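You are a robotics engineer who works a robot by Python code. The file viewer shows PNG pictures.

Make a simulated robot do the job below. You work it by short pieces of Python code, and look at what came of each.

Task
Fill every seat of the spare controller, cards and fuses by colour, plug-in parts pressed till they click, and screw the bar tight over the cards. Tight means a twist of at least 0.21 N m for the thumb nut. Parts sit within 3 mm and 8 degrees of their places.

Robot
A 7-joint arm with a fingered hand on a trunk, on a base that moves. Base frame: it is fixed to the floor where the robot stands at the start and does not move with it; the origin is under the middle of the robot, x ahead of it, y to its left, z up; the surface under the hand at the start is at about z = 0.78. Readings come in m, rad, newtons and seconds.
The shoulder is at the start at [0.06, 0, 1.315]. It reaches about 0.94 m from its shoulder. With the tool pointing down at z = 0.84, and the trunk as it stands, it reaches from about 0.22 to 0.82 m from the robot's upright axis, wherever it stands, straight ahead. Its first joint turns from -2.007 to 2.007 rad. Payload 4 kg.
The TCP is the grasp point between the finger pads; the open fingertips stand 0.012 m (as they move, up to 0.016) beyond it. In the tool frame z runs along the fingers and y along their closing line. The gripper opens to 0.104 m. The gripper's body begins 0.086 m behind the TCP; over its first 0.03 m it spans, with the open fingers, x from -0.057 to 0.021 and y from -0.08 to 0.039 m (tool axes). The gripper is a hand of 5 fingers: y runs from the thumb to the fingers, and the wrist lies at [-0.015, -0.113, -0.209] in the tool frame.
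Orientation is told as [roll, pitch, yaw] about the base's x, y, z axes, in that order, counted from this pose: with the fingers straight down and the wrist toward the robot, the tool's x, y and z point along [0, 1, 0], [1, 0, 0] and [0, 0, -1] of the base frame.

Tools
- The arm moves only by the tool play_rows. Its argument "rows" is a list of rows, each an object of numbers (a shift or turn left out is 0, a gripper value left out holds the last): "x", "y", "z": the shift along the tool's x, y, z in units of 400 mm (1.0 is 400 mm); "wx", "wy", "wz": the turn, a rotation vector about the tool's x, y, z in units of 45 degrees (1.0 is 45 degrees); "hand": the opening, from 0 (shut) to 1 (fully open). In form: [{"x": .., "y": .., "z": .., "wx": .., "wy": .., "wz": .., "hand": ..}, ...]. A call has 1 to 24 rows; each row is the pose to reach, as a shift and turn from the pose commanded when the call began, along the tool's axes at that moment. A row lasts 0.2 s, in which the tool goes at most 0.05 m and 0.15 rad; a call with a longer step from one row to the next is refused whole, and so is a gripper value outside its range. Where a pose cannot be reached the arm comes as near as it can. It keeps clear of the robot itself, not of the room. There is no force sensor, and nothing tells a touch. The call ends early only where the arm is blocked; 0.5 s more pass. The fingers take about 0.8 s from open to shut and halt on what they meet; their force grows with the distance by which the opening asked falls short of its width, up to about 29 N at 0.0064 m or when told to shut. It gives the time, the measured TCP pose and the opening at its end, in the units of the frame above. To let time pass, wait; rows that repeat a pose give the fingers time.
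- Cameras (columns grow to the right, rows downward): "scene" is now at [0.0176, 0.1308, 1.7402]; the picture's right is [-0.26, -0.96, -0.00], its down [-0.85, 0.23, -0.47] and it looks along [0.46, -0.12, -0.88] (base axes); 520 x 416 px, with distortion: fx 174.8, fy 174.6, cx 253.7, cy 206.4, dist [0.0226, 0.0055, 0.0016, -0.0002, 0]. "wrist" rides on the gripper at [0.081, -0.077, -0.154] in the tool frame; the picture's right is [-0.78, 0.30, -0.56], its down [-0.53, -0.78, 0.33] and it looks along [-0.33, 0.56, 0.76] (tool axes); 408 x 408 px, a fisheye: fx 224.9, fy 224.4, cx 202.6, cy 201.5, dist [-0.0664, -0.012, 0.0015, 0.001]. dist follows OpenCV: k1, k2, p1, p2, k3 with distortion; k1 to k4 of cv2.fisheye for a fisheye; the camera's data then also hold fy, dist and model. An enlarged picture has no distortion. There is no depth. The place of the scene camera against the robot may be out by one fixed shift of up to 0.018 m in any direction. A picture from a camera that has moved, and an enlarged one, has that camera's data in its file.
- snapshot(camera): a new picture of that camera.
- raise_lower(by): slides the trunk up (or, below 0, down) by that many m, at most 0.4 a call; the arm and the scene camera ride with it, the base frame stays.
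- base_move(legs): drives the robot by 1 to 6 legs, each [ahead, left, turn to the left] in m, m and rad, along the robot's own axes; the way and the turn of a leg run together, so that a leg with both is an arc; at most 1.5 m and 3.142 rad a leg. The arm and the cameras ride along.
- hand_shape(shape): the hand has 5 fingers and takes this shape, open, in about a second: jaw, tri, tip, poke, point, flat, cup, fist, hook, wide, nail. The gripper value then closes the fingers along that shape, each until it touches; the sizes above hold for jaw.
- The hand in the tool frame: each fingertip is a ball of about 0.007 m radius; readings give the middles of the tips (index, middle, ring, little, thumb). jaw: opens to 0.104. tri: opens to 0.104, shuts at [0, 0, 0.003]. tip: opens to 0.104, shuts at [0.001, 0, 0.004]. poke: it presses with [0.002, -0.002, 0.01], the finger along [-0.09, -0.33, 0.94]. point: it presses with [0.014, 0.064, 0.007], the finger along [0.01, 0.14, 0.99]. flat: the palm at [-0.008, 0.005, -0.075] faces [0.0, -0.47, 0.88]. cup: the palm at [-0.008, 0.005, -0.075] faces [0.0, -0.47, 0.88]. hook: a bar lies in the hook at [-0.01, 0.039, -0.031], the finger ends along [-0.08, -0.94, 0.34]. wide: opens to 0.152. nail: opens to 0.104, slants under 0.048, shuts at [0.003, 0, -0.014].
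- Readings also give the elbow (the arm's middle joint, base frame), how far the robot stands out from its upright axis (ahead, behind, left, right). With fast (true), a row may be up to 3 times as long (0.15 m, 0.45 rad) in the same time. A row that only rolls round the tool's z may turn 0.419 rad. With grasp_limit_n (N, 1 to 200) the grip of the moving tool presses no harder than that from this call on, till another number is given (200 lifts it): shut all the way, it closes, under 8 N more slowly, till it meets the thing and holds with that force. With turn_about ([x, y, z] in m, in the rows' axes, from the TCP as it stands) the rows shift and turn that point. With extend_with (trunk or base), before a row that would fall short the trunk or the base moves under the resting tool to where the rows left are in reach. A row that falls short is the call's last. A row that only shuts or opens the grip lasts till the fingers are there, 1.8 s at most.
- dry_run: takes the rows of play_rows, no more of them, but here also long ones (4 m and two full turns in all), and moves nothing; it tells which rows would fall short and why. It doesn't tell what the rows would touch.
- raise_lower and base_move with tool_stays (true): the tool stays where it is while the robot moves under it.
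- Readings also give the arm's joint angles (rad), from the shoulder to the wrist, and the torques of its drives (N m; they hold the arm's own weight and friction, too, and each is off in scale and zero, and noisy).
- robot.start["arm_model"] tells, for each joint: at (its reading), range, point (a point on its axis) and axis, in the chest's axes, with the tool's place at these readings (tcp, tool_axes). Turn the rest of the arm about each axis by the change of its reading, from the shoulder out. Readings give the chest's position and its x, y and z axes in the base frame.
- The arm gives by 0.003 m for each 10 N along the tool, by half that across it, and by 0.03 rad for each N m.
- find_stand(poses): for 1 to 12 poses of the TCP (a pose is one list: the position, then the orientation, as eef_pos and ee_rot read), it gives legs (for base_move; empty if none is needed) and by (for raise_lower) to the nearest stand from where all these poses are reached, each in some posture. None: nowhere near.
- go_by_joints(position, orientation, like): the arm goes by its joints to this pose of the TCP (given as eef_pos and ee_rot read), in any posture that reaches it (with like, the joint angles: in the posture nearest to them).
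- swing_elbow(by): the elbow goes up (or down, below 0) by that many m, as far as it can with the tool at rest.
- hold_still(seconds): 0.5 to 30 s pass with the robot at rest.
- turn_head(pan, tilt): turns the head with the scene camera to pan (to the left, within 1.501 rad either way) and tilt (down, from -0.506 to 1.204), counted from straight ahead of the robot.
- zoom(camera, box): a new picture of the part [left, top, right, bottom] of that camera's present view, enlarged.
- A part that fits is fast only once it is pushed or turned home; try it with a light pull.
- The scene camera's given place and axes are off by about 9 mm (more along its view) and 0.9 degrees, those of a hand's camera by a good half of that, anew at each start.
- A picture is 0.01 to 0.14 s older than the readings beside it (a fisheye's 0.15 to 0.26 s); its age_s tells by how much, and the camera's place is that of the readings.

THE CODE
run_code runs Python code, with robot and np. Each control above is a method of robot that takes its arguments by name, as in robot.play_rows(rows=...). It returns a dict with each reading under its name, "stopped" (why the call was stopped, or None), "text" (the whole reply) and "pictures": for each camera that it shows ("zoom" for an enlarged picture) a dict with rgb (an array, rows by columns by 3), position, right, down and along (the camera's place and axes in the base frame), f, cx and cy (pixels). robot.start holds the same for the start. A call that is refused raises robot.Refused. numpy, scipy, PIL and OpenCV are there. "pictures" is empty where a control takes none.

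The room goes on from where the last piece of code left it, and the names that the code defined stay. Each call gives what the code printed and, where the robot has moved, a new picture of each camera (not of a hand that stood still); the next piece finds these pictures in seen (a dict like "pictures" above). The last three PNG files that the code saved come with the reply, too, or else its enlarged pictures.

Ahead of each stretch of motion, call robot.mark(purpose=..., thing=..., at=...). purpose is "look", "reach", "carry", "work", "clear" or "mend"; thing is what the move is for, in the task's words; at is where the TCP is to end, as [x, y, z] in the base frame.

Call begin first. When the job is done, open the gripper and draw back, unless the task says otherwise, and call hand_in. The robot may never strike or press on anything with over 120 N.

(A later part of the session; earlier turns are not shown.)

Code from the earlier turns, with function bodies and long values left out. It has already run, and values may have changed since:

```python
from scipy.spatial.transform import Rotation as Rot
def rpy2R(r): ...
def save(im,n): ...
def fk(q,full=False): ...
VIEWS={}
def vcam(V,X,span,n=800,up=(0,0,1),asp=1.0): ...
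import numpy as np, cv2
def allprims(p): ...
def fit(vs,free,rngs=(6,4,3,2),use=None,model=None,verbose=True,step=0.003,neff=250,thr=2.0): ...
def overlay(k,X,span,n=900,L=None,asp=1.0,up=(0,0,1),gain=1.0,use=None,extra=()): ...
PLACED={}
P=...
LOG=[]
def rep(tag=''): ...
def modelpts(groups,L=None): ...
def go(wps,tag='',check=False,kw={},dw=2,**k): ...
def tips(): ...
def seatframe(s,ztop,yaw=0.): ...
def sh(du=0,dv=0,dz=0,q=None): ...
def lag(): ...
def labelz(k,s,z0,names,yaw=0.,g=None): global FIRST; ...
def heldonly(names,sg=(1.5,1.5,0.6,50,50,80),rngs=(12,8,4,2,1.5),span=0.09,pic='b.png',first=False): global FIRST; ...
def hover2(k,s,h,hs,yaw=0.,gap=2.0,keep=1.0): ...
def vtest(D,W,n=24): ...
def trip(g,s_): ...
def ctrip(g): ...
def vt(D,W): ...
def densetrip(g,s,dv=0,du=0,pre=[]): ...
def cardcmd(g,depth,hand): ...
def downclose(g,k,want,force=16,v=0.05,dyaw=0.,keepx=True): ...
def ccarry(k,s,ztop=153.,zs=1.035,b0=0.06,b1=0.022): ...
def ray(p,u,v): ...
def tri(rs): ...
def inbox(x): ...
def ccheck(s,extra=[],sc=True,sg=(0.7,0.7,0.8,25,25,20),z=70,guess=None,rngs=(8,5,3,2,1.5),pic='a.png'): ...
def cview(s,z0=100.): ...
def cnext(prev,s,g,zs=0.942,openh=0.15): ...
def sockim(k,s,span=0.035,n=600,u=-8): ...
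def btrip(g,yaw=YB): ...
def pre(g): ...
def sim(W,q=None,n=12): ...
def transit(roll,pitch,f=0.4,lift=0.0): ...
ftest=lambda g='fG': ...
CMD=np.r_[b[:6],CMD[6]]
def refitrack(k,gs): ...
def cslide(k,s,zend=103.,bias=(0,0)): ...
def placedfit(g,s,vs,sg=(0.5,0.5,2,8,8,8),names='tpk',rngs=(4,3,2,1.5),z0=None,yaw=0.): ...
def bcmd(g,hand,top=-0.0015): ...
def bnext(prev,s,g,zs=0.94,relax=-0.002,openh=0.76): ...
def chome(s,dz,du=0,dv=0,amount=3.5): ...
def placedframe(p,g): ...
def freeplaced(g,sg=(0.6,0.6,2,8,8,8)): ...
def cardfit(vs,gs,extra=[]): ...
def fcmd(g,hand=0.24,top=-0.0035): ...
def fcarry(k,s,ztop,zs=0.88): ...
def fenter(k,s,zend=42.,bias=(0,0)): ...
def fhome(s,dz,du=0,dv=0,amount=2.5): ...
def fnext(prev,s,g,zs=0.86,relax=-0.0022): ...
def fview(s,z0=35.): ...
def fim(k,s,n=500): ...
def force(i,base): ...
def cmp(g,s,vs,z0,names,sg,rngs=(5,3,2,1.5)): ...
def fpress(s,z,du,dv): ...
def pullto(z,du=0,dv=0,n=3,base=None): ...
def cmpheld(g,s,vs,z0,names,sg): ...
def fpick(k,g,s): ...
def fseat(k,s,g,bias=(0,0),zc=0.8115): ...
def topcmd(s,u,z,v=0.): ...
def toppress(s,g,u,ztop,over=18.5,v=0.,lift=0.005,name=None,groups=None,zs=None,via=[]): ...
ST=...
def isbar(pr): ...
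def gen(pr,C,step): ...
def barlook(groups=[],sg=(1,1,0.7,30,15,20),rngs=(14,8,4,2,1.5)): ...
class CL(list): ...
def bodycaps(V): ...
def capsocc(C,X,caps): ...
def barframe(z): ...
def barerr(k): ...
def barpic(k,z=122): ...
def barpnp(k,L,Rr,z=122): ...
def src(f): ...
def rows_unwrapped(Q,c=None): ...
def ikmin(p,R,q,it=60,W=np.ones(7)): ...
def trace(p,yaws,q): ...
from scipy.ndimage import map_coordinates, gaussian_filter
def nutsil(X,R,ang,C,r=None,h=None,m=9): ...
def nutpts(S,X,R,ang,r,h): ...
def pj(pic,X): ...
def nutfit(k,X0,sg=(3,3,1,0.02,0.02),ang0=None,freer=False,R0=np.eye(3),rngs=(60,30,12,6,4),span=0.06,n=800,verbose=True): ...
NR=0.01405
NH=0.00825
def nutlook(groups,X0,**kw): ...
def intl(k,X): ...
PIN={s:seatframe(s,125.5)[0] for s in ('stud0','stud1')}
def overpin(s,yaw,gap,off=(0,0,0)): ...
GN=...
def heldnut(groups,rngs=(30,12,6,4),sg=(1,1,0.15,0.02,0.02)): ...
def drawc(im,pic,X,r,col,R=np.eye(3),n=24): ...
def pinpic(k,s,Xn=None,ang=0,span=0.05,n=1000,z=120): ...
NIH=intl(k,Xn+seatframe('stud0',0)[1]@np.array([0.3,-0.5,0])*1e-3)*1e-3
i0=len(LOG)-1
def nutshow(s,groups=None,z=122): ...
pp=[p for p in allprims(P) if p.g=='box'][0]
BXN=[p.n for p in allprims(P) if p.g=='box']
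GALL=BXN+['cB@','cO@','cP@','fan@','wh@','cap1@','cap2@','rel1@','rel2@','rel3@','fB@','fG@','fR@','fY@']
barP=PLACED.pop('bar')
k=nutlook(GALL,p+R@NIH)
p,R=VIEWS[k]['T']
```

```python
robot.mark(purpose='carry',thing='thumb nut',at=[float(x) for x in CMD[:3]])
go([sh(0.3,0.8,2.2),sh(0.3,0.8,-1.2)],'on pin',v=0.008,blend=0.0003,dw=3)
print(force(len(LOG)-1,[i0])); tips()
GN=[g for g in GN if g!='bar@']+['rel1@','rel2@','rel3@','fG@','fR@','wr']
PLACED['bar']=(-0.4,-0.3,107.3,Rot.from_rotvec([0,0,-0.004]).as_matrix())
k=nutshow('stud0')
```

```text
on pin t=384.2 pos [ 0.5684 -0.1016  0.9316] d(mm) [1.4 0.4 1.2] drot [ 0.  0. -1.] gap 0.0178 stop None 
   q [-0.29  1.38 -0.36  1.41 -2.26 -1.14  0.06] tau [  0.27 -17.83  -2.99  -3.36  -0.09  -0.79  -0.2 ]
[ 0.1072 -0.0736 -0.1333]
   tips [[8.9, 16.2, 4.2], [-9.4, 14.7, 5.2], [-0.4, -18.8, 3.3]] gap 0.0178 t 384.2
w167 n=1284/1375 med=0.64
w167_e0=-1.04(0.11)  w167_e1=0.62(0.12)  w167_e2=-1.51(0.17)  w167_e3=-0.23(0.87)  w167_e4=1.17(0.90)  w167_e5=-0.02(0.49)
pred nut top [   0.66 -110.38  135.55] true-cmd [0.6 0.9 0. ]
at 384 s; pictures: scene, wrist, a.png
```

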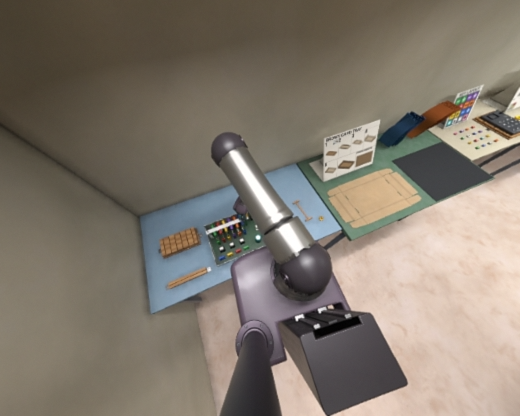

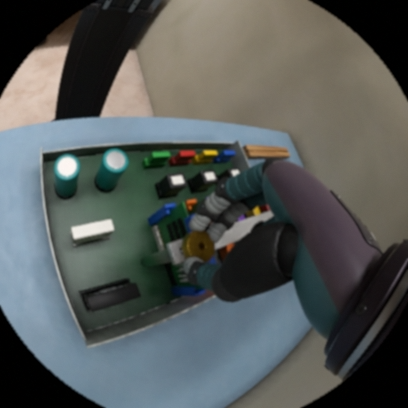

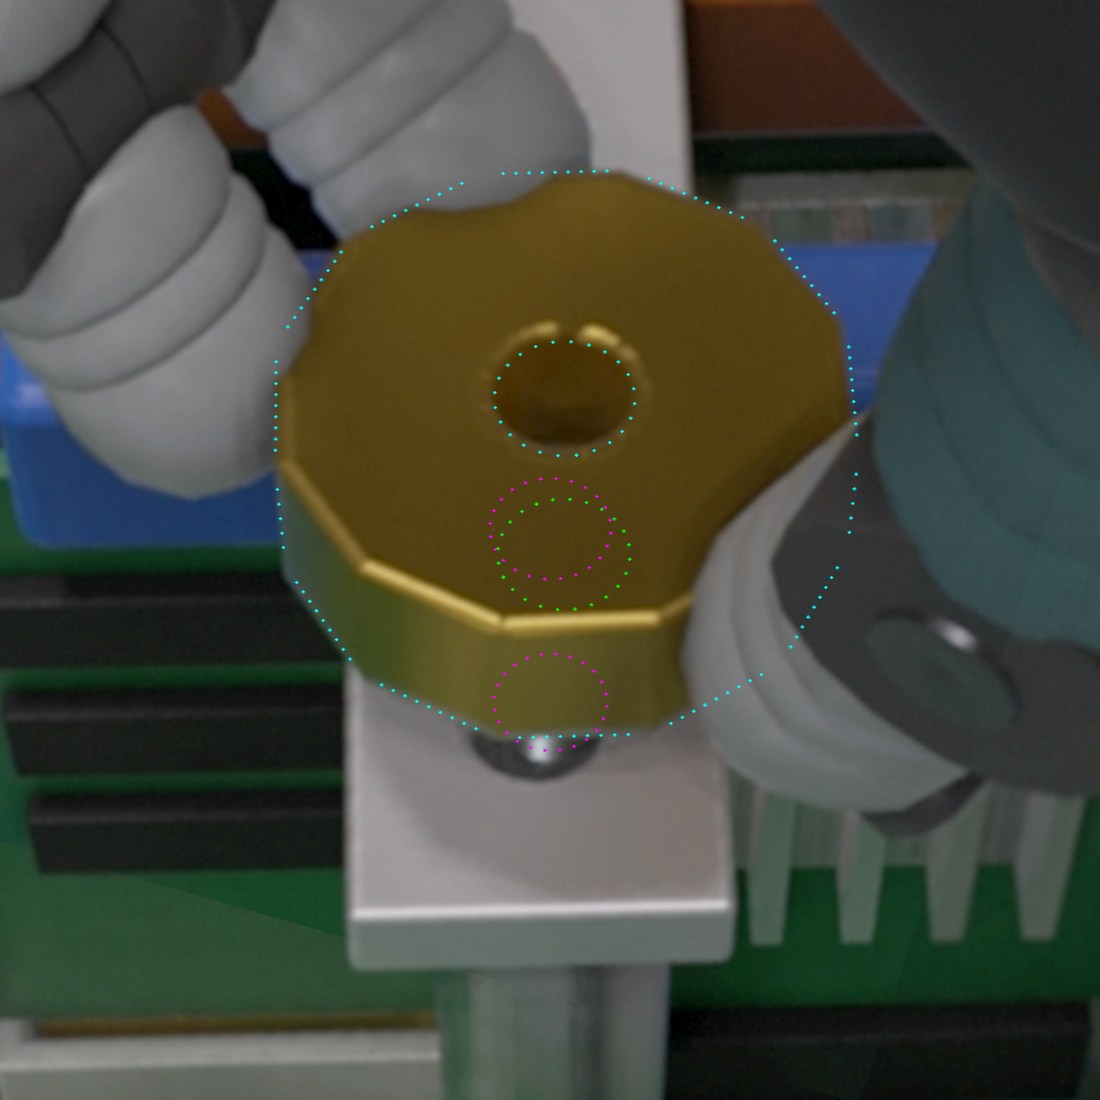

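```python
go([sh(-0.2,0,-4.0)],'down',v=0.012,dw=3)
print(force(len(LOG)-1,[i0,len(LOG)-2])); tips()
k=nutshow('stud0')
```

```text
down t=385.3 pos [ 0.5689 -0.1008  0.9275] d(mm) [2.1 1.3 1.1] drot [ 0.  0. -1.] gap 0.0177 stop None 
   q [-0.29  1.39 -0.36  1.41 -2.26 -1.14  0.06] tau [  0.02 -17.6   -2.88  -3.05  -0.08  -0.83  -0.19]
[-0.356  0.22  -0.524]
   tips [[8.9, 16.2, 4.2], [-9.4, 14.7, 5.2], [-0.4, -18.8, 3.3]] gap 0.0177 t 385.3
w168 n=1273/1359 med=0.65
w168_e0=-1.46(0.10)  w168_e1=-0.25(0.12)  w168_e2=-0.36(0.16)  w168_e3=0.74(0.84)  w168_e4=1.62(0.90)  w168_e5=0.03(0.48)
pred nut top [   0.22 -110.38  132.03] true-cmd [0.4 0.9 0.5]
at 385 s; pictures: scene, wrist, a.png
```

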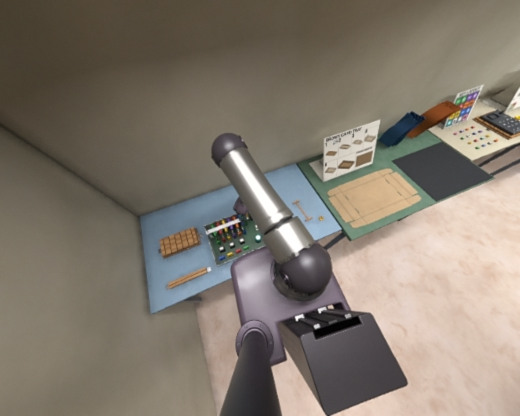

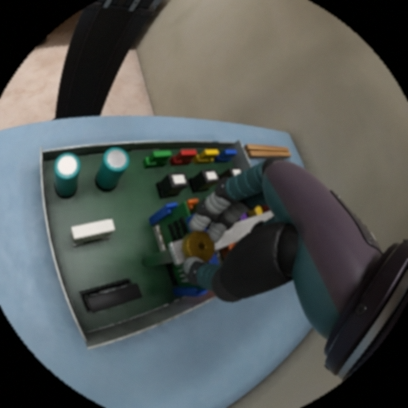

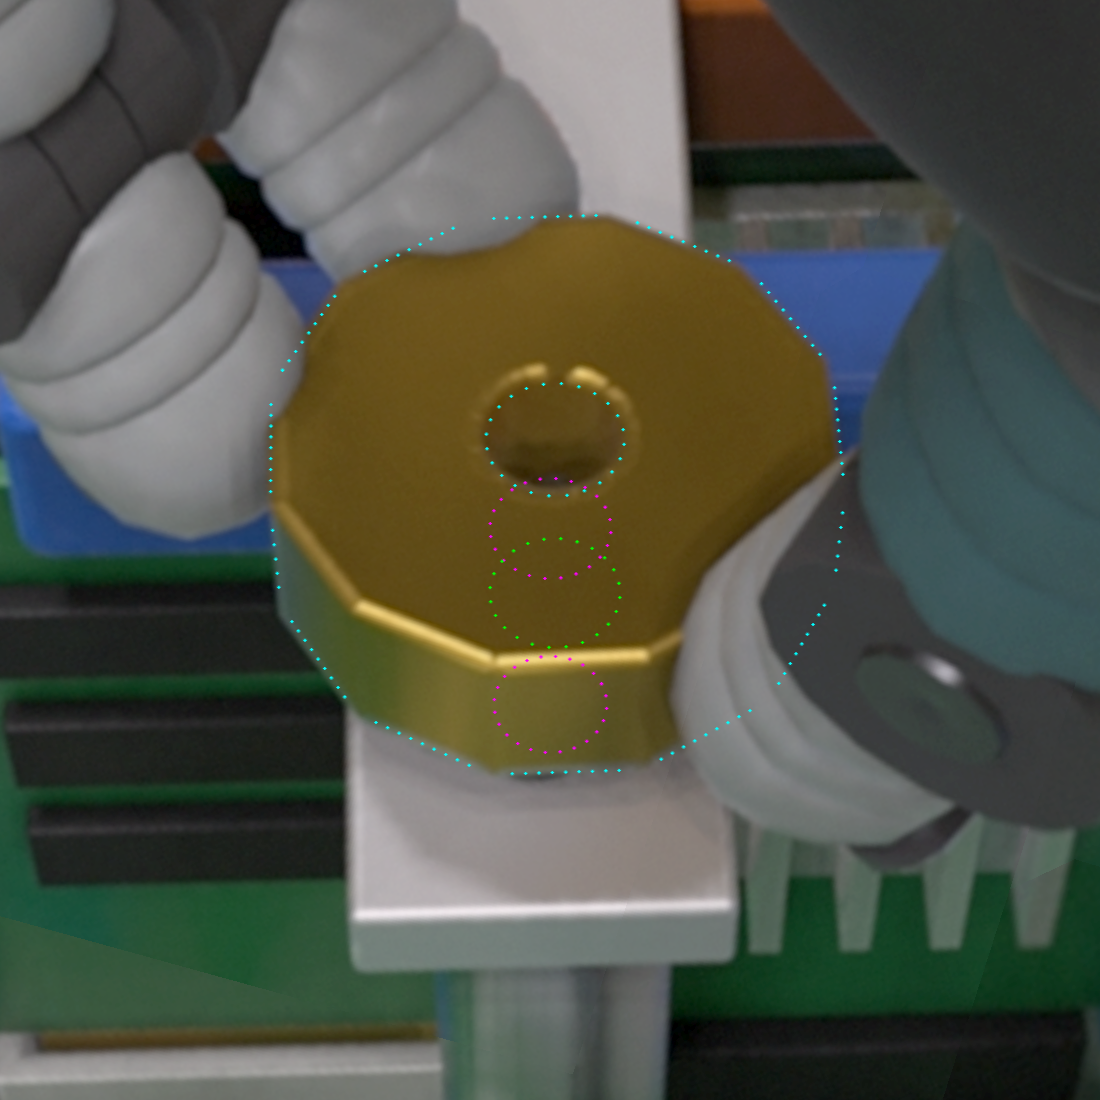

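```python
i1=len(LOG)-1
go([sh(0,0,-5.5)],'down',v=0.015,dw=3)
print(force(len(LOG)-1,[i0,i1,i1-1])); tips()
k=nutshow('stud0',z=118)
```

```text
down t=386.4 pos [ 0.5666 -0.1025  0.9214] d(mm) [-0.2 -0.4  0.5] drot [ 0.  0. -1.] gap 0.0178 stop None 
   q [-0.28  1.4  -0.35  1.4  -2.25 -1.13  0.06] tau [  0.61 -17.57  -3.81  -3.17  -0.27  -0.6   -0.19]
[ 0.2825 -1.2939 -0.2352]
   tips [[8.9, 16.2, 4.2], [-9.4, 14.7, 5.2], [-0.4, -18.8, 3.3]] gap 0.0178 t 386.4
w169 n=1242/1338 med=0.59
w169_e0=-0.05(0.10)  w169_e1=1.13(0.11)  w169_e2=-0.29(0.16)  w169_e3=1.22(0.83)  w169_e4=0.86(0.92)  w169_e5=-0.91(0.47)
pred nut top [   0.23 -110.51  126.28] true-cmd [0.4 0.8 0.3]
at 386 s; pictures: scene, wrist, a.png
```

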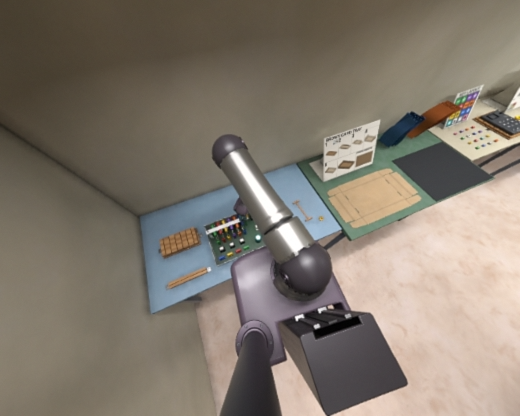

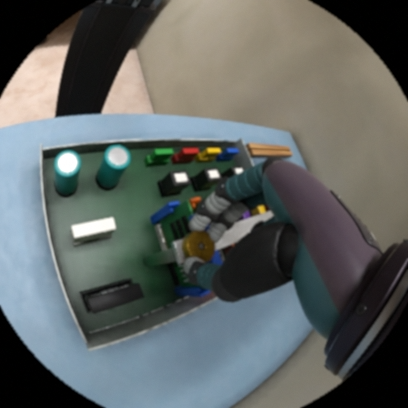

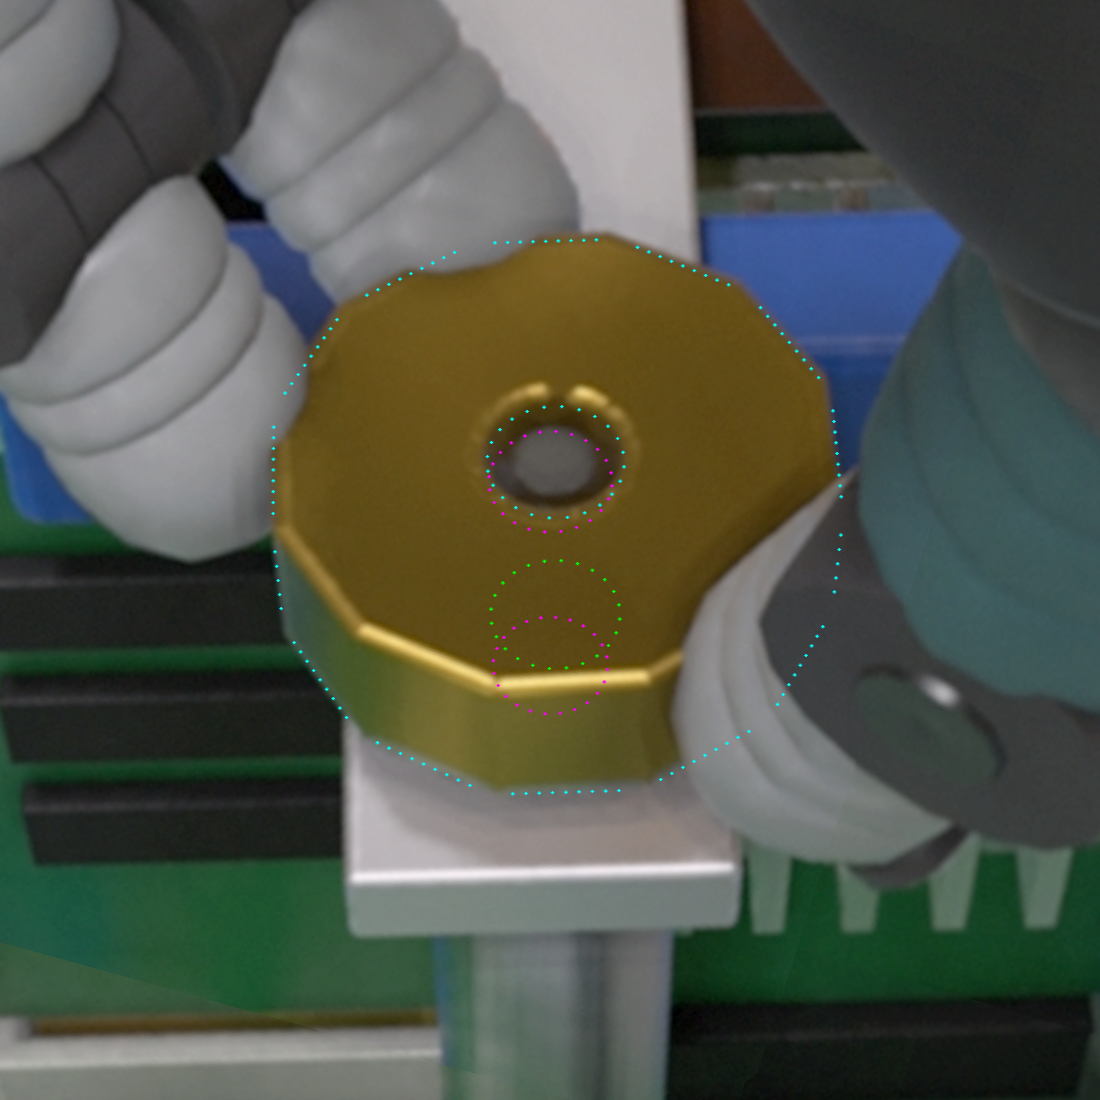

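```python
go([sh(0,0.2,-3.5)],'down',v=0.012,dw=3)
print(force(len(LOG)-1,[i0,i1,i1-1])); tips()
k=nutshow('stud0',z=118)
```

```text
down t=387.5 pos [ 0.5689 -0.1015  0.9193] d(mm) [2.1 0.4 1.9] drot [ 2. -1. -1.] gap 0.0181 stop None 
   q [-0.28  1.41 -0.35  1.39 -2.25 -1.13  0.06] tau [  0.72 -15.78  -4.03  -2.28  -0.46  -0.07  -0.18]
[-0.2892 -2.1423 -4.7188]
   tips [[8.3, 15.0, 4.3], [-9.0, 14.2, 3.5], [-0.4, -18.8, 3.3]] gap 0.0181 t 387.5
w170 n=1253/1341 med=0.65
w170_e0=-1.48(0.10)  w170_e1=0.58(0.11)  w170_e2=-0.33(0.16)  w170_e3=0.65(0.84)  w170_e4=1.47(0.91)  w170_e5=0.38(0.47)
pred nut top [   0.06 -110.11  124.28] true-cmd [0.2 1.  1.8]
at 388 s; pictures: scene, wrist, a.png
```

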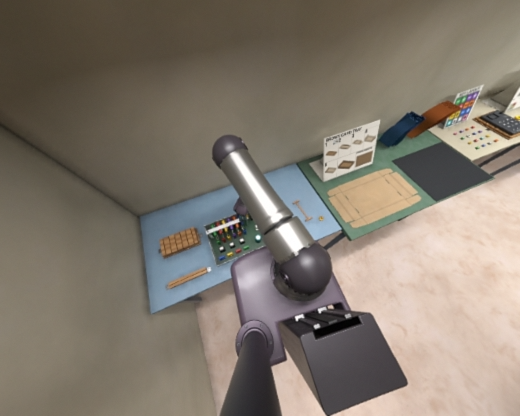

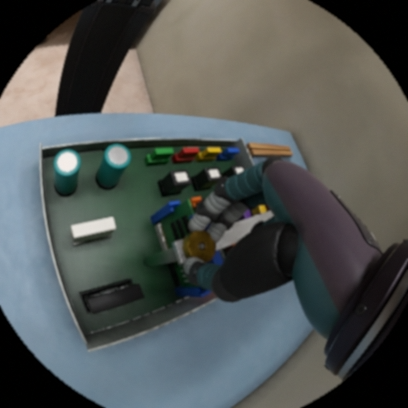

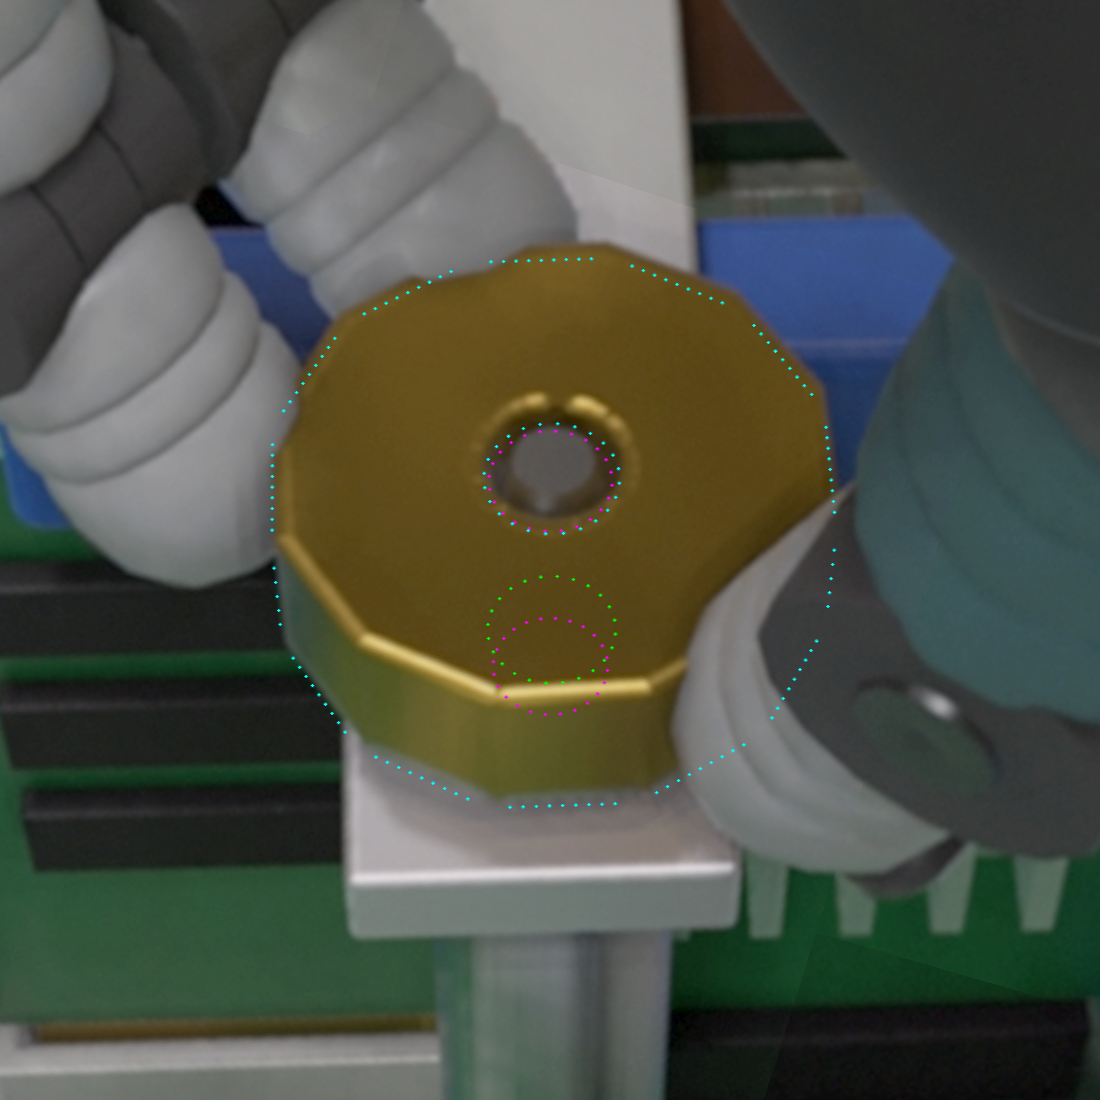

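```python
def ramp(total,step=0.3,acc=0.11):
    T=abs(total)
    for n in range(1,60):
        d=np.minimum(step,np.minimum(acc*np.arange(1,n+1),acc*np.arange(n,0,-1)))
        if d.sum()>=T-1e-9: break
    return np.sign(total)*np.cumsum(d*T/d.sum())
def spin(to,tag,step=0.3,acc=0.11,dw=2,about=None,hands=None,pre=[],**kw):
    global ST
    about=NIH if about is None else about
    A=ramp(to-CMD[5],step,acc); A=np.r_[np.zeros(len(pre)),A,[A[-1]]*dw]
    H=list(pre)+[pre[-1] if len(pre) else CMD[6]]*(len(A)-len(pre))
    if hands is not None:
        for i,h in hands.items(): H[i]=h
    assert len(A)<=24,len(A)
    rows=[dict(wz=float(-a/(np.pi/4)),hand=float(h)) for a,h in zip(A,H)]
    ta=[float(about[0]),float(about[1]),0.0]
    if np.hypot(*ta[:2])>1e-5: kw['turn_about']=ta
    r=robot.play_rows(rows=rows,**kw)
    c=CMD[:3]+rpy2R(CMD[3:6])@np.array(ta)
    CMD[5]=to; CMD[6]=H[-1]; CMD[:3]=c-rpy2R(CMD[3:6])@np.array(ta)
    ST=r; rep(tag)
    if r['stopped'] or 'short' in r['text']: print('!!!',r['text'][:600]); raise RuntimeError('stopped')
print(CMD, ramp(-2.4))
robot.mark(purpose='work',thing='thumb nut',at=[float(x) for x in CMD[:3]])
spin(0.1,'screw',dw=3); tips()
GN0=GN+['gp21','gp2-1','gp31','gp41','gp51','cR@','cG@','wf']
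k=nutshow('stud0',GN0,z=118)
```

```text
[ 0.5668 -0.1019  0.9174  0.      0.      2.5     0.    ] [-0.1073 -0.322  -0.6146 -0.9073 -1.2    -1.4927 -1.7854 -2.078  -2.2927 -2.4   ]
screw t=390.2 pos [ 0.5693 -0.1031  0.9191] d(mm) [-0.  -0.5  1.7] drot [-1.  4.  2.] gap 0.0176 stop None 
   q [-0.15  1.3   0.01  2.03  0.05 -0.84  0.  ] tau [  0.84 -14.23  -0.79  -1.16   0.25  -0.58  -0.22]
   tips [[8.3, 15.0, 4.3], [-9.5, 13.3, 3.4], [1.3, -19.2, 3.6]] gap 0.0176 t 390.2
w171 n=1864/2106 med=0.77
w171_e0=0.28(0.08)  w171_e1=0.11(0.07)  w171_e2=-0.65(0.13)  w171_e3=0.42(0.59)  w171_e4=0.02(0.82)  w171_e5=4.12(0.36)
pred nut top [   0.47 -111.46  123.49] true-cmd [ 0.8 -0.3  1. ]
at 390 s; pictures: scene, wrist, a.png
```

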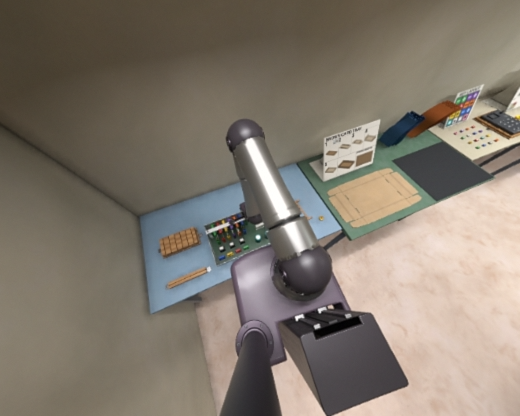

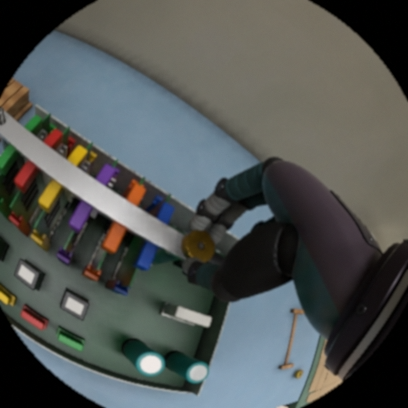

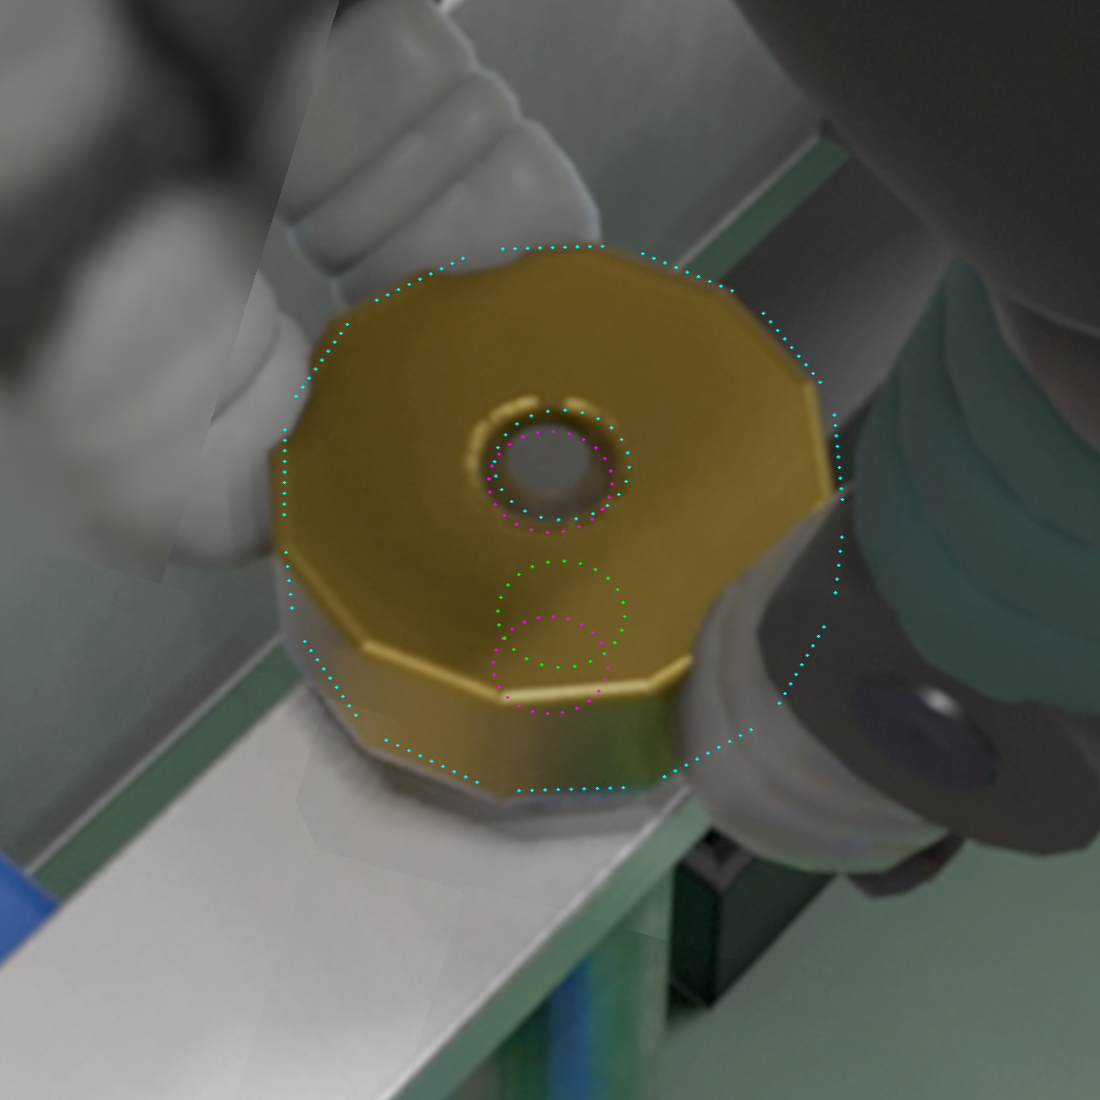

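```python
spin(-2.9,'screw',dw=3); tips()
GN1=GN0+['wb','cw3','cw4','cw5']
k=nutshow('stud0',GN1,z=118)
```

```text
screw t=393.3 pos [ 0.5677 -0.1017  0.9179] d(mm) [1.2 1.4 0.5] drot [ 0. -1.  2.] gap 0.0173 stop None 
   q [ 0.12  1.47  0.52  1.33  2.51 -1.2   0.36] tau [  1.26 -16.38   2.23  -2.7   -0.26  -1.1   -0.1 ]
   tips [[8.9, 14.0, 4.3], [-9.8, 12.8, 3.3], [0.2, -19.7, 2.9]] gap 0.0173 t 393.3
w172 n=1204/1268 med=0.56
w172_e0=-1.41(0.09)  w172_e1=-0.16(0.09)  w172_e2=-0.31(0.12)  w172_e3=-0.53(0.70)  w172_e4=1.45(0.87)  w172_e5=-0.49(0.39)
pred nut top [  -0.25 -109.77  123.1 ] true-cmd [-0.1  1.2  0.6]
at 393 s; pictures: scene, wrist, a.png
```

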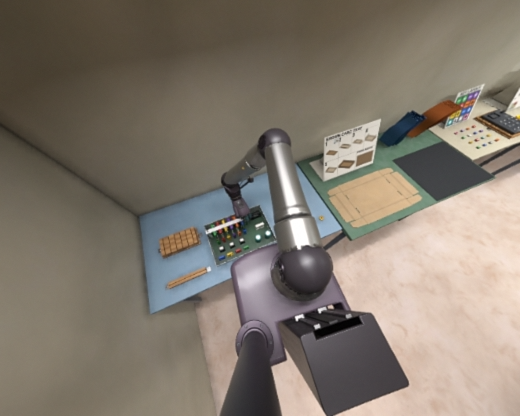

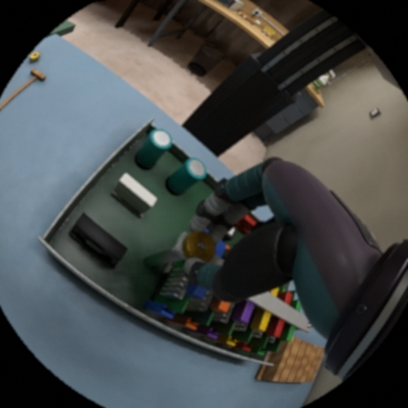

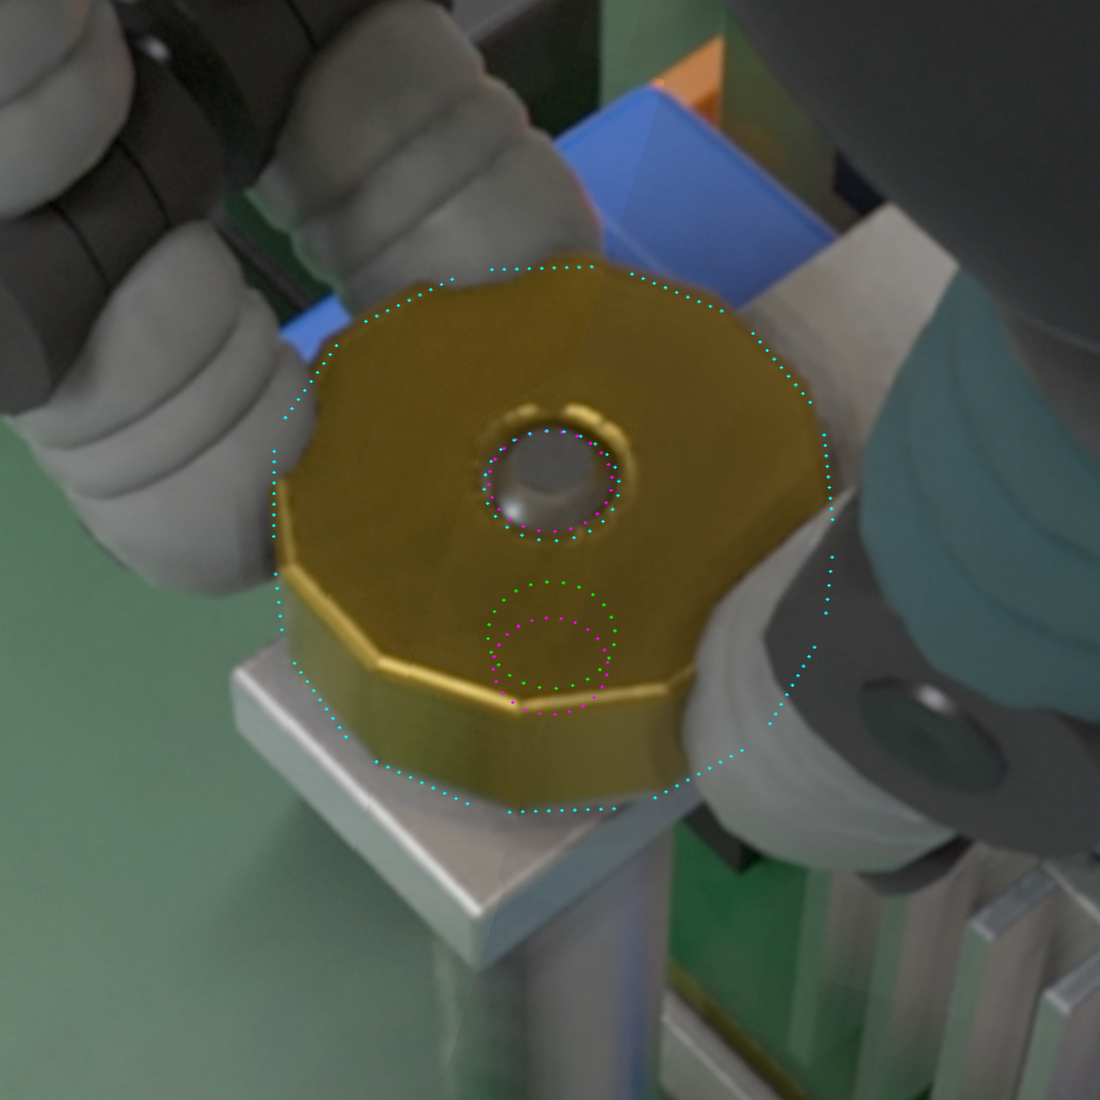

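```python
def nutz(k,s,z0,ang0,show=False,sxy=0.15):
    X0=seatframe(s,z0)[0]; pic=vcam(VIEWS[k],X0-[0,0,0.003],0.05,700)
    I=gaussian_filter(np.sqrt(pic['rgb'].astype(float)),(1.2,1.2,0)); C=np.array(pic['position'])
    Yl=((I[...,0]+I[...,1])/2-I[...,2])
    def score(X,a,ret=False):
        S=nutsil(X,np.eye(3),a,C,m=7); Pw,T=nutpts(S,X,np.eye(3),a,NR,NH)
        u=pj(pic,Pw); t=pj(pic,Pw+T*0.01)-u; t/=np.linalg.norm(t,axis=1)[:,None]; nn=np.c_[t[:,1],-t[:,0]]
        c=pj(pic,X-[0,0,NH/2]); nn*=np.sign(((u-c)*nn).sum(1))[:,None]
        f=lambda A,d: map_coordinates(A,[(u+d*nn)[:,1],(u+d*nn)[:,0]],order=1)
        g=np.sqrt(sum((f(I[...,j],1.5)-f(I[...,j],-1.5))**2 for j in range(3)))
        w=np.clip(f(Yl,-5)/1.2,0,1)
        return (np.sqrt(g)*w).mean()
    best=max(((score(X0+[0,0,dz],a),dz,a) for dz in np.arange(-0.003,0.0031,0.0002) for a in ang0+np.radians(np.arange(-15,15,1.5))))
    from scipy.optimize import minimize
    o=minimize(lambda x:-score(X0+np.array([x[2],x[3],x[0]])*1e-3,x[1]*0.1)+0.004*(x[2]**2+x[3]**2)/sxy**2,[best[1]*1e3,best[2]*10,0,0],method='Nelder-Mead',options=dict(initial_simplex=np.array([best[1]*1e3,best[2]*10,0,0])+np.r_[np.zeros((1,4)),0.15*np.eye(4)],xatol=0.01,fatol=1e-4))
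    x=o.x; X=X0+np.array([x[2],x[3],x[0]])*1e-3; a=x[1]*0.1
    yaw=VIEWS[k]['cmd'][5]
    print(k,'nut top z %.2f'%(z0+x[0]),'dxy',np.round(x[2:],2),'ang %.1f'%(np.degrees(a)%30),'vs hand %.1f'%(np.degrees(a-yaw)%30),'sc %.2f'%-o.fun,'in tool',np.round(intl(k,X),1))
    if show: return X,a,pinpic(k,s,X,a,z=z0-3,span=0.05,n=750)
    return X,a
for kk in ('w169','w170','w171','w172'):
    r=nutz(kk,'stud0',125,0,show=True)
    if kk=='w170': im0=r[2]
save(np.hstack([im0,r[2]]),'a.png')
```

```text
w169 nut top z 126.11 dxy [0.09 0.01] ang 22.4 vs hand 29.1 sc 0.96 in tool [-0.2 -1.  -1.2]
w170 nut top z 125.34 dxy [0.09 0.04] ang 24.3 vs hand 1.1 sc 0.98 in tool [-0.1 -1.4 -2.4]
w171 nut top z 125.11 dxy [ 0.14 -0.07] ang 5.2 vs hand 29.4 sc 0.80 in tool [ 1.3 -1.8 -3. ]
w172 nut top z 124.13 dxy [-0.14  0.06] ang 18.3 vs hand 4.4 sc 0.87 in tool [ 0.2 -1.5 -2.4]
at 393 s; pictures: a.png
```

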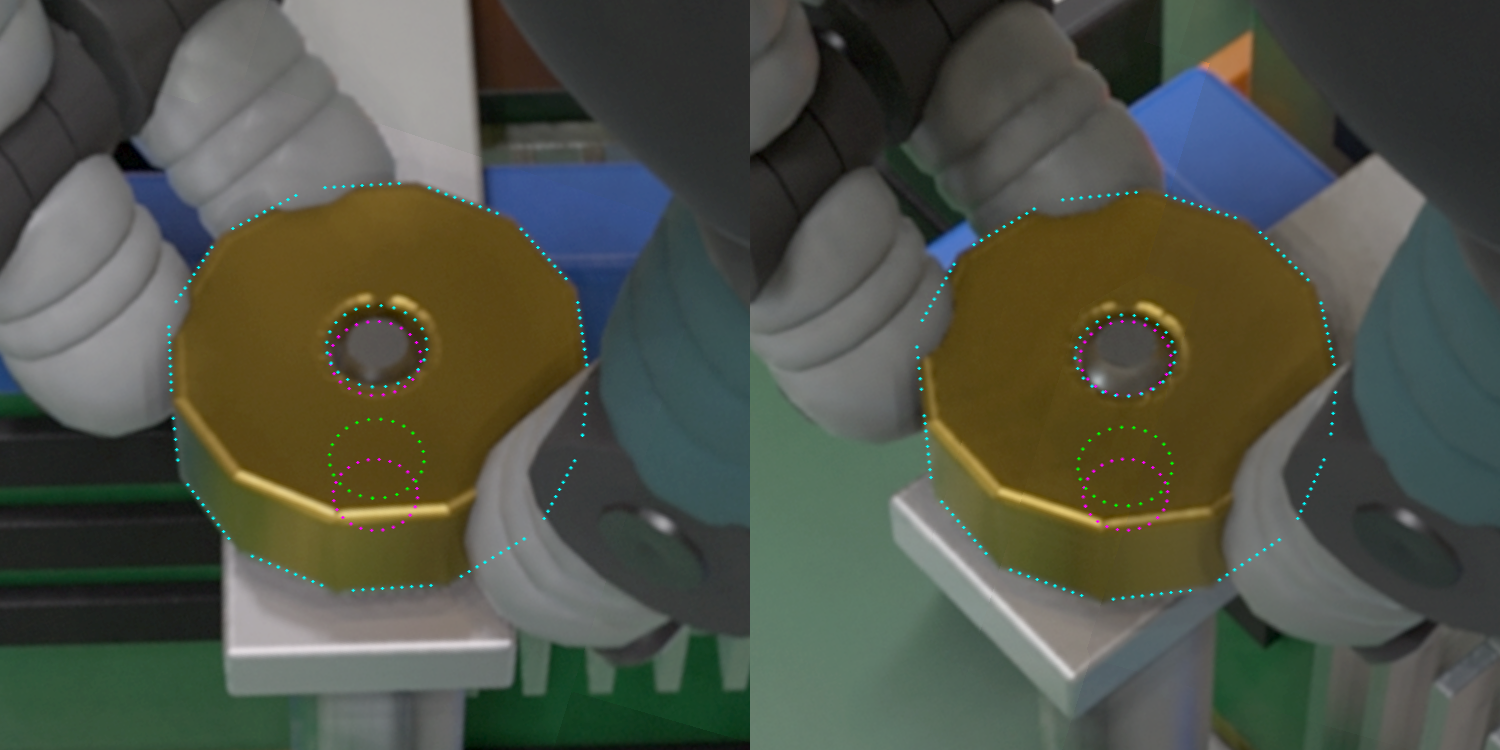

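```python
robot.mark(purpose='work',thing='thumb nut',at=[float(x) for x in CMD[:3]])
def back(to,hand=0.38,force_=14):
    n=len(ramp(to-CMD[5],0.41,0.14))
    spin(to,'back',step=0.41,acc=0.14,dw=2,pre=[hand],hands={-1:0.0},grasp_limit_n=force_); tips()
back(2.9)
iA=len(LOG)-1
spin(-2.9,'screw',step=0.33,acc=0.12,dw=3); tips()
k=nutlook(GN1,seatframe('stud0',123)[0]); r=nutz(k,'stud0',123,0,show=True); save(r[2],'a.png')
```

```text
back t=399.7 pos [ 0.5673 -0.103   0.9188] d(mm) [ 0.8 -0.6  1.4] drot [2. 5. 1.] gap 0.021 stop None 
   q [-0.34  1.43 -0.34  1.32 -2.5  -1.16 -0.06] tau [  0.27 -17.71  -2.64  -3.88  -0.05  -0.91  -0.21]
   tips [[8.3, 15.2, 4.0], [-8.6, 16.9, 4.1], [0.2, -19.7, 2.9]] gap 0.021 t 399.7
screw t=404.5 pos [ 0.5687 -0.1028  0.9188] d(mm) [2.2 0.3 1.4] drot [ 3. -3. -6.] gap 0.0165 stop None 
   q [ 0.13  1.48  0.52  1.32  2.5  -1.2   0.37] tau [ -0.33 -16.25   6.45  -0.42   0.93  -1.35  -0.24]
   tips [[8.8, 13.5, 3.0], [-9.7, 15.7, 3.4], [-0.9, -18.0, 3.0]] gap 0.0165 t 404.5
w173 n=1201/1263 med=0.50
w173_e0=-1.27(0.08)  w173_e1=-0.55(0.09)  w173_e2=-1.41(0.11)  w173_e3=-0.64(0.70)  w173_e4=0.37(0.85)  w173_e5=0.54(0.39)
w173 nut top z 123.34 dxy [0.03 0.02] ang 18.7 vs hand 4.8 sc 0.86 in tool [-1.2 -0.9 -2.7]
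at 405 s; pictures: scene, wrist, a.png
```

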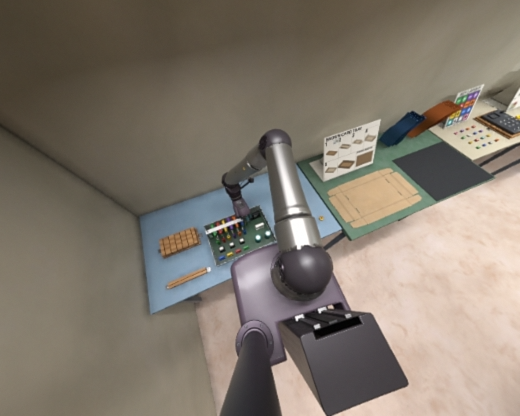

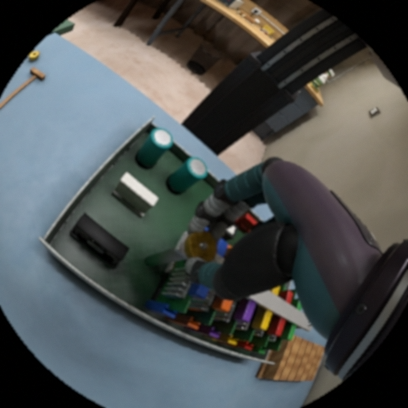

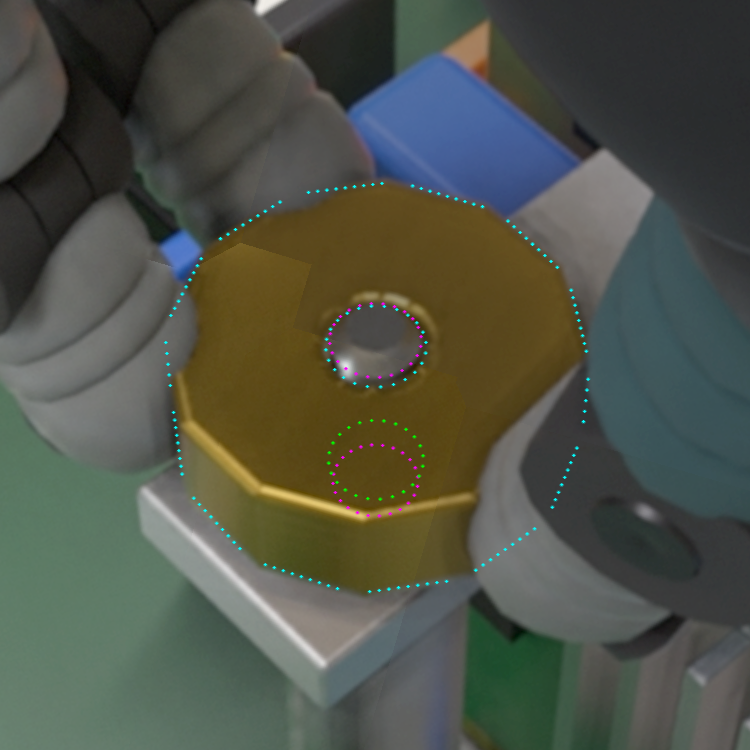

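```python
SGT=np.array([0.4,0.6,0.5,0.5,0.12,0.1,0.04])
def wrench(i,base,at=None):
    s=LOG[i][2]; q=np.array(s['joint angles']); p,R,Ps,As=fk(q,True)
    if at is None: at=p+R@np.array([NIH[0],NIH[1],0.003])
    J=np.vstack([np.cross(As,at-Ps).T,As.T]).T
    d=np.array(s['joint torques'])-np.mean([LOG[b][2]['joint torques'] for b in base],0)
    J4=J[:,[0,1,2,5]]
    A=J4/SGT[:,None]; w=np.linalg.lstsq(A,d/SGT,rcond=None)[0]; cov=np.linalg.inv(A.T@A)
    print('F',np.round(w[:3],1),'Tz %.3f +-%.3f'%(w[3],np.sqrt(cov[3,3])),'res',np.round(d-J4@w,2),'dtau/dTz',np.round(J[:,5],2))
    return w
for i in range(len(LOG)-10,len(LOG)): print(i,LOG[i][0],np.round(LOG[i][1][5],2),LOG[i][2]['joint torques'])
wrench(len(LOG)-1,[len(LOG)-3])
wrench(len(LOG)-5,[i0,i1,i1-1])
print(ST['text'])
```

```text
198 carry 2.5 [0.38, -17.97, -2.94, -2.99, -0.06, -0.83, -0.22]
199 on pin 2.5 [0.06, -15.78, -2.35, -2.93, -0.05, -0.24, -0.22]
200 on pin 2.5 [0.27, -17.83, -2.99, -3.36, -0.09, -0.79, -0.2]
201 down 2.5 [0.02, -17.6, -2.88, -3.05, -0.08, -0.83, -0.19]
202 down 2.5 [0.61, -17.57, -3.81, -3.17, -0.27, -0.6, -0.19]
203 down 2.5 [0.72, -15.78, -4.03, -2.28, -0.46, -0.07, -0.18]
204 screw 0.1 [0.84, -14.23, -0.79, -1.16, 0.25, -0.58, -0.22]
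205 screw -2.9 [1.26, -16.38, 2.23, -2.7, -0.26, -1.1, -0.1]
206 back 2.9 [0.27, -17.71, -2.64, -3.88, -0.05, -0.91, -0.21]
207 screw -2.9 [-0.33, -16.25, 6.45, -0.42, 0.93, -1.35, -0.24]
F [-2.7  5.1  4.4] Tz -0.007 +-0.048 res [ 0.5   0.2   1.34  0.83 -0.13  0.01  0.01] dtau/dTz [-1.   -0.    0.09  0.5  -0.81 -0.22 -0.8 ]
F [-0.3 -2.1 -4.7] Tz -0.006 +-0.048 res [-0.3  -0.18 -0.24  0.29  0.01  0.02  0.  ] dtau/dTz [-1.   -0.    0.16 -0.34 -0.88 -0.04 -0.8 ]
time: 404.5
eef_pos: [0.5687, -0.1028, 0.9188]
ee_rot: [-0.002, 0.004, -2.906]
finger_gap: 0.0165
shape: tri
fingertips: [[0.0088, 0.0135, 0.003], [-0.0097, 0.0157, 0.0034], [-0.0243, -0.0043, -0.0658], [-0.0368, -0.0054, -0.0705], [-0.0009, -0.018, 0.003]]
joint angles: [0.129, 1.477, 0.525, 1.321, 2.499, -1.196, 0.367]
joint torques: [-0.33, -16.25, 6.45, -0.42, 0.93, -1.35, -0.24]
elbow: [0.5366, -0.2169, 1.4123]
joints allow a turn about the tool's z of: [2.793, -6.283]
trunk travel left (down, up): [-0.959, 0.031]
robot x, y, heading: [0.1289, -0.1715, -0.005]
stands out: [0.609, 0.276, 0.276, 0.276]
chest position: [0.135, -0.1693, 1.3788]
chest axes: [[1.0, -0.003, -0.0026], [0.003, 1.0, -0.0005], [0.0026, 0.0005, 1.0]]
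head pan, tilt: [-0.265, 1.077]
at 405 s; pictures: none, as the robot has not moved
```

```python
def spin(to,tag,step=0.3,acc=0.11,dw=2,about=None,hands=None,pre=[],d=(0,0,0),**kw):
    global ST
    about=NIH if about is None else about
    A=ramp(to-CMD[5],step,acc); A=np.r_[np.zeros(len(pre)),A,[A[-1]]*dw]
    H=list(pre)+[pre[-1] if len(pre) else CMD[6]]*(len(A)-len(pre))
    if hands is not None:
        for i,h in hands.items(): H[i]=h
    assert len(A)<=24,len(A)
    d=np.array(d,float)*1e-3; dl=rpy2R(CMD[3:6]).T@d/0.4
    rows=[dict(wz=float(-a/(np.pi/4)),hand=float(h)) for a,h in zip(A,H)]
    if np.abs(d).max()>0:
        for r_ in rows[len(pre):]: r_.update(x=float(dl[0]),y=float(dl[1]),z=float(dl[2]))
    ta=[float(about[0]),float(about[1]),0.0]
    if np.hypot(*ta[:2])>1e-5: kw['turn_about']=ta
    r=robot.play_rows(rows=rows,**kw)
    c=CMD[:3]+rpy2R(CMD[3:6])@np.array(ta)+d
    CMD[5]=to; CMD[6]=H[-1]; CMD[:3]=c-rpy2R(CMD[3:6])@np.array(ta)
    ST=r; rep(tag)
    if r['stopped'] or 'short' in r['text']: print('!!!',r['text'][:600]); raise RuntimeError('stopped')
def back(to,hand=0.38,force_=14,d=(0,0,0)):
    spin(to,'back',step=0.41,acc=0.14,dw=2,pre=[hand],hands={-1:0.0},d=d,grasp_limit_n=force_); tips()
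back(2.9,d=(0,0,-0.9))
spin(-2.9,'screw',step=0.33,acc=0.12,dw=3); tips(); wrench(len(LOG)-1,[205])
k=nutlook(GN1,seatframe('stud0',123)[0]); r=nutz(k,'stud0',122.5,0,show=True); save(r[2],'a.png')
```

```text
back t=411.0 pos [ 0.568  -0.1019  0.9183] d(mm) [1.5 0.5 1.8] drot [ 2. -1.  1.] gap 0.019 stop None 
   q [-0.35  1.42 -0.34  1.32 -2.49 -1.16 -0.07] tau [  0.12 -18.3   -2.82  -3.58  -0.06  -0.62  -0.24]
   tips [[8.9, 15.1, 4.1], [-8.4, 16.1, 3.9], [0.4, -20.0, 3.1]] gap 0.019 t 411.0
screw t=415.7 pos [ 0.5674 -0.1031  0.9152] d(mm) [ 0.9 -0.  -1.3] drot [-1.  6.  1.] gap 0.0193 stop None 
   q [ 0.12  1.48  0.52  1.31  2.5  -1.21  0.36] tau [ -0.46 -16.58   7.25  -0.91   1.04  -1.12  -0.29]
   tips [[8.9, 13.9, 2.8], [-8.9, 15.4, 3.2], [-0.6, -19.2, 1.7]] gap 0.0193 t 415.7
F [-1.8  6.2  4.8] Tz -0.003 +-0.048 res [ 0.73  0.34  1.52  0.71 -0.12  0.01  0.01] dtau/dTz [-1.   -0.    0.09  0.5  -0.81 -0.21 -0.8 ]
w174 n=1212/1268 med=0.54
w174_e0=-1.01(0.09)  w174_e1=-0.22(0.09)  w174_e2=0.15(0.11)  w174_e3=0.26(0.69)  w174_e4=-0.07(0.86)  w174_e5=0.93(0.41)
w174 nut top z 122.33 dxy [-0.02  0.09] ang 23.6 vs hand 9.7 sc 0.78 in tool [-1.3 -1.4 -2.6]
at 416 s; pictures: scene, wrist, a.png
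```

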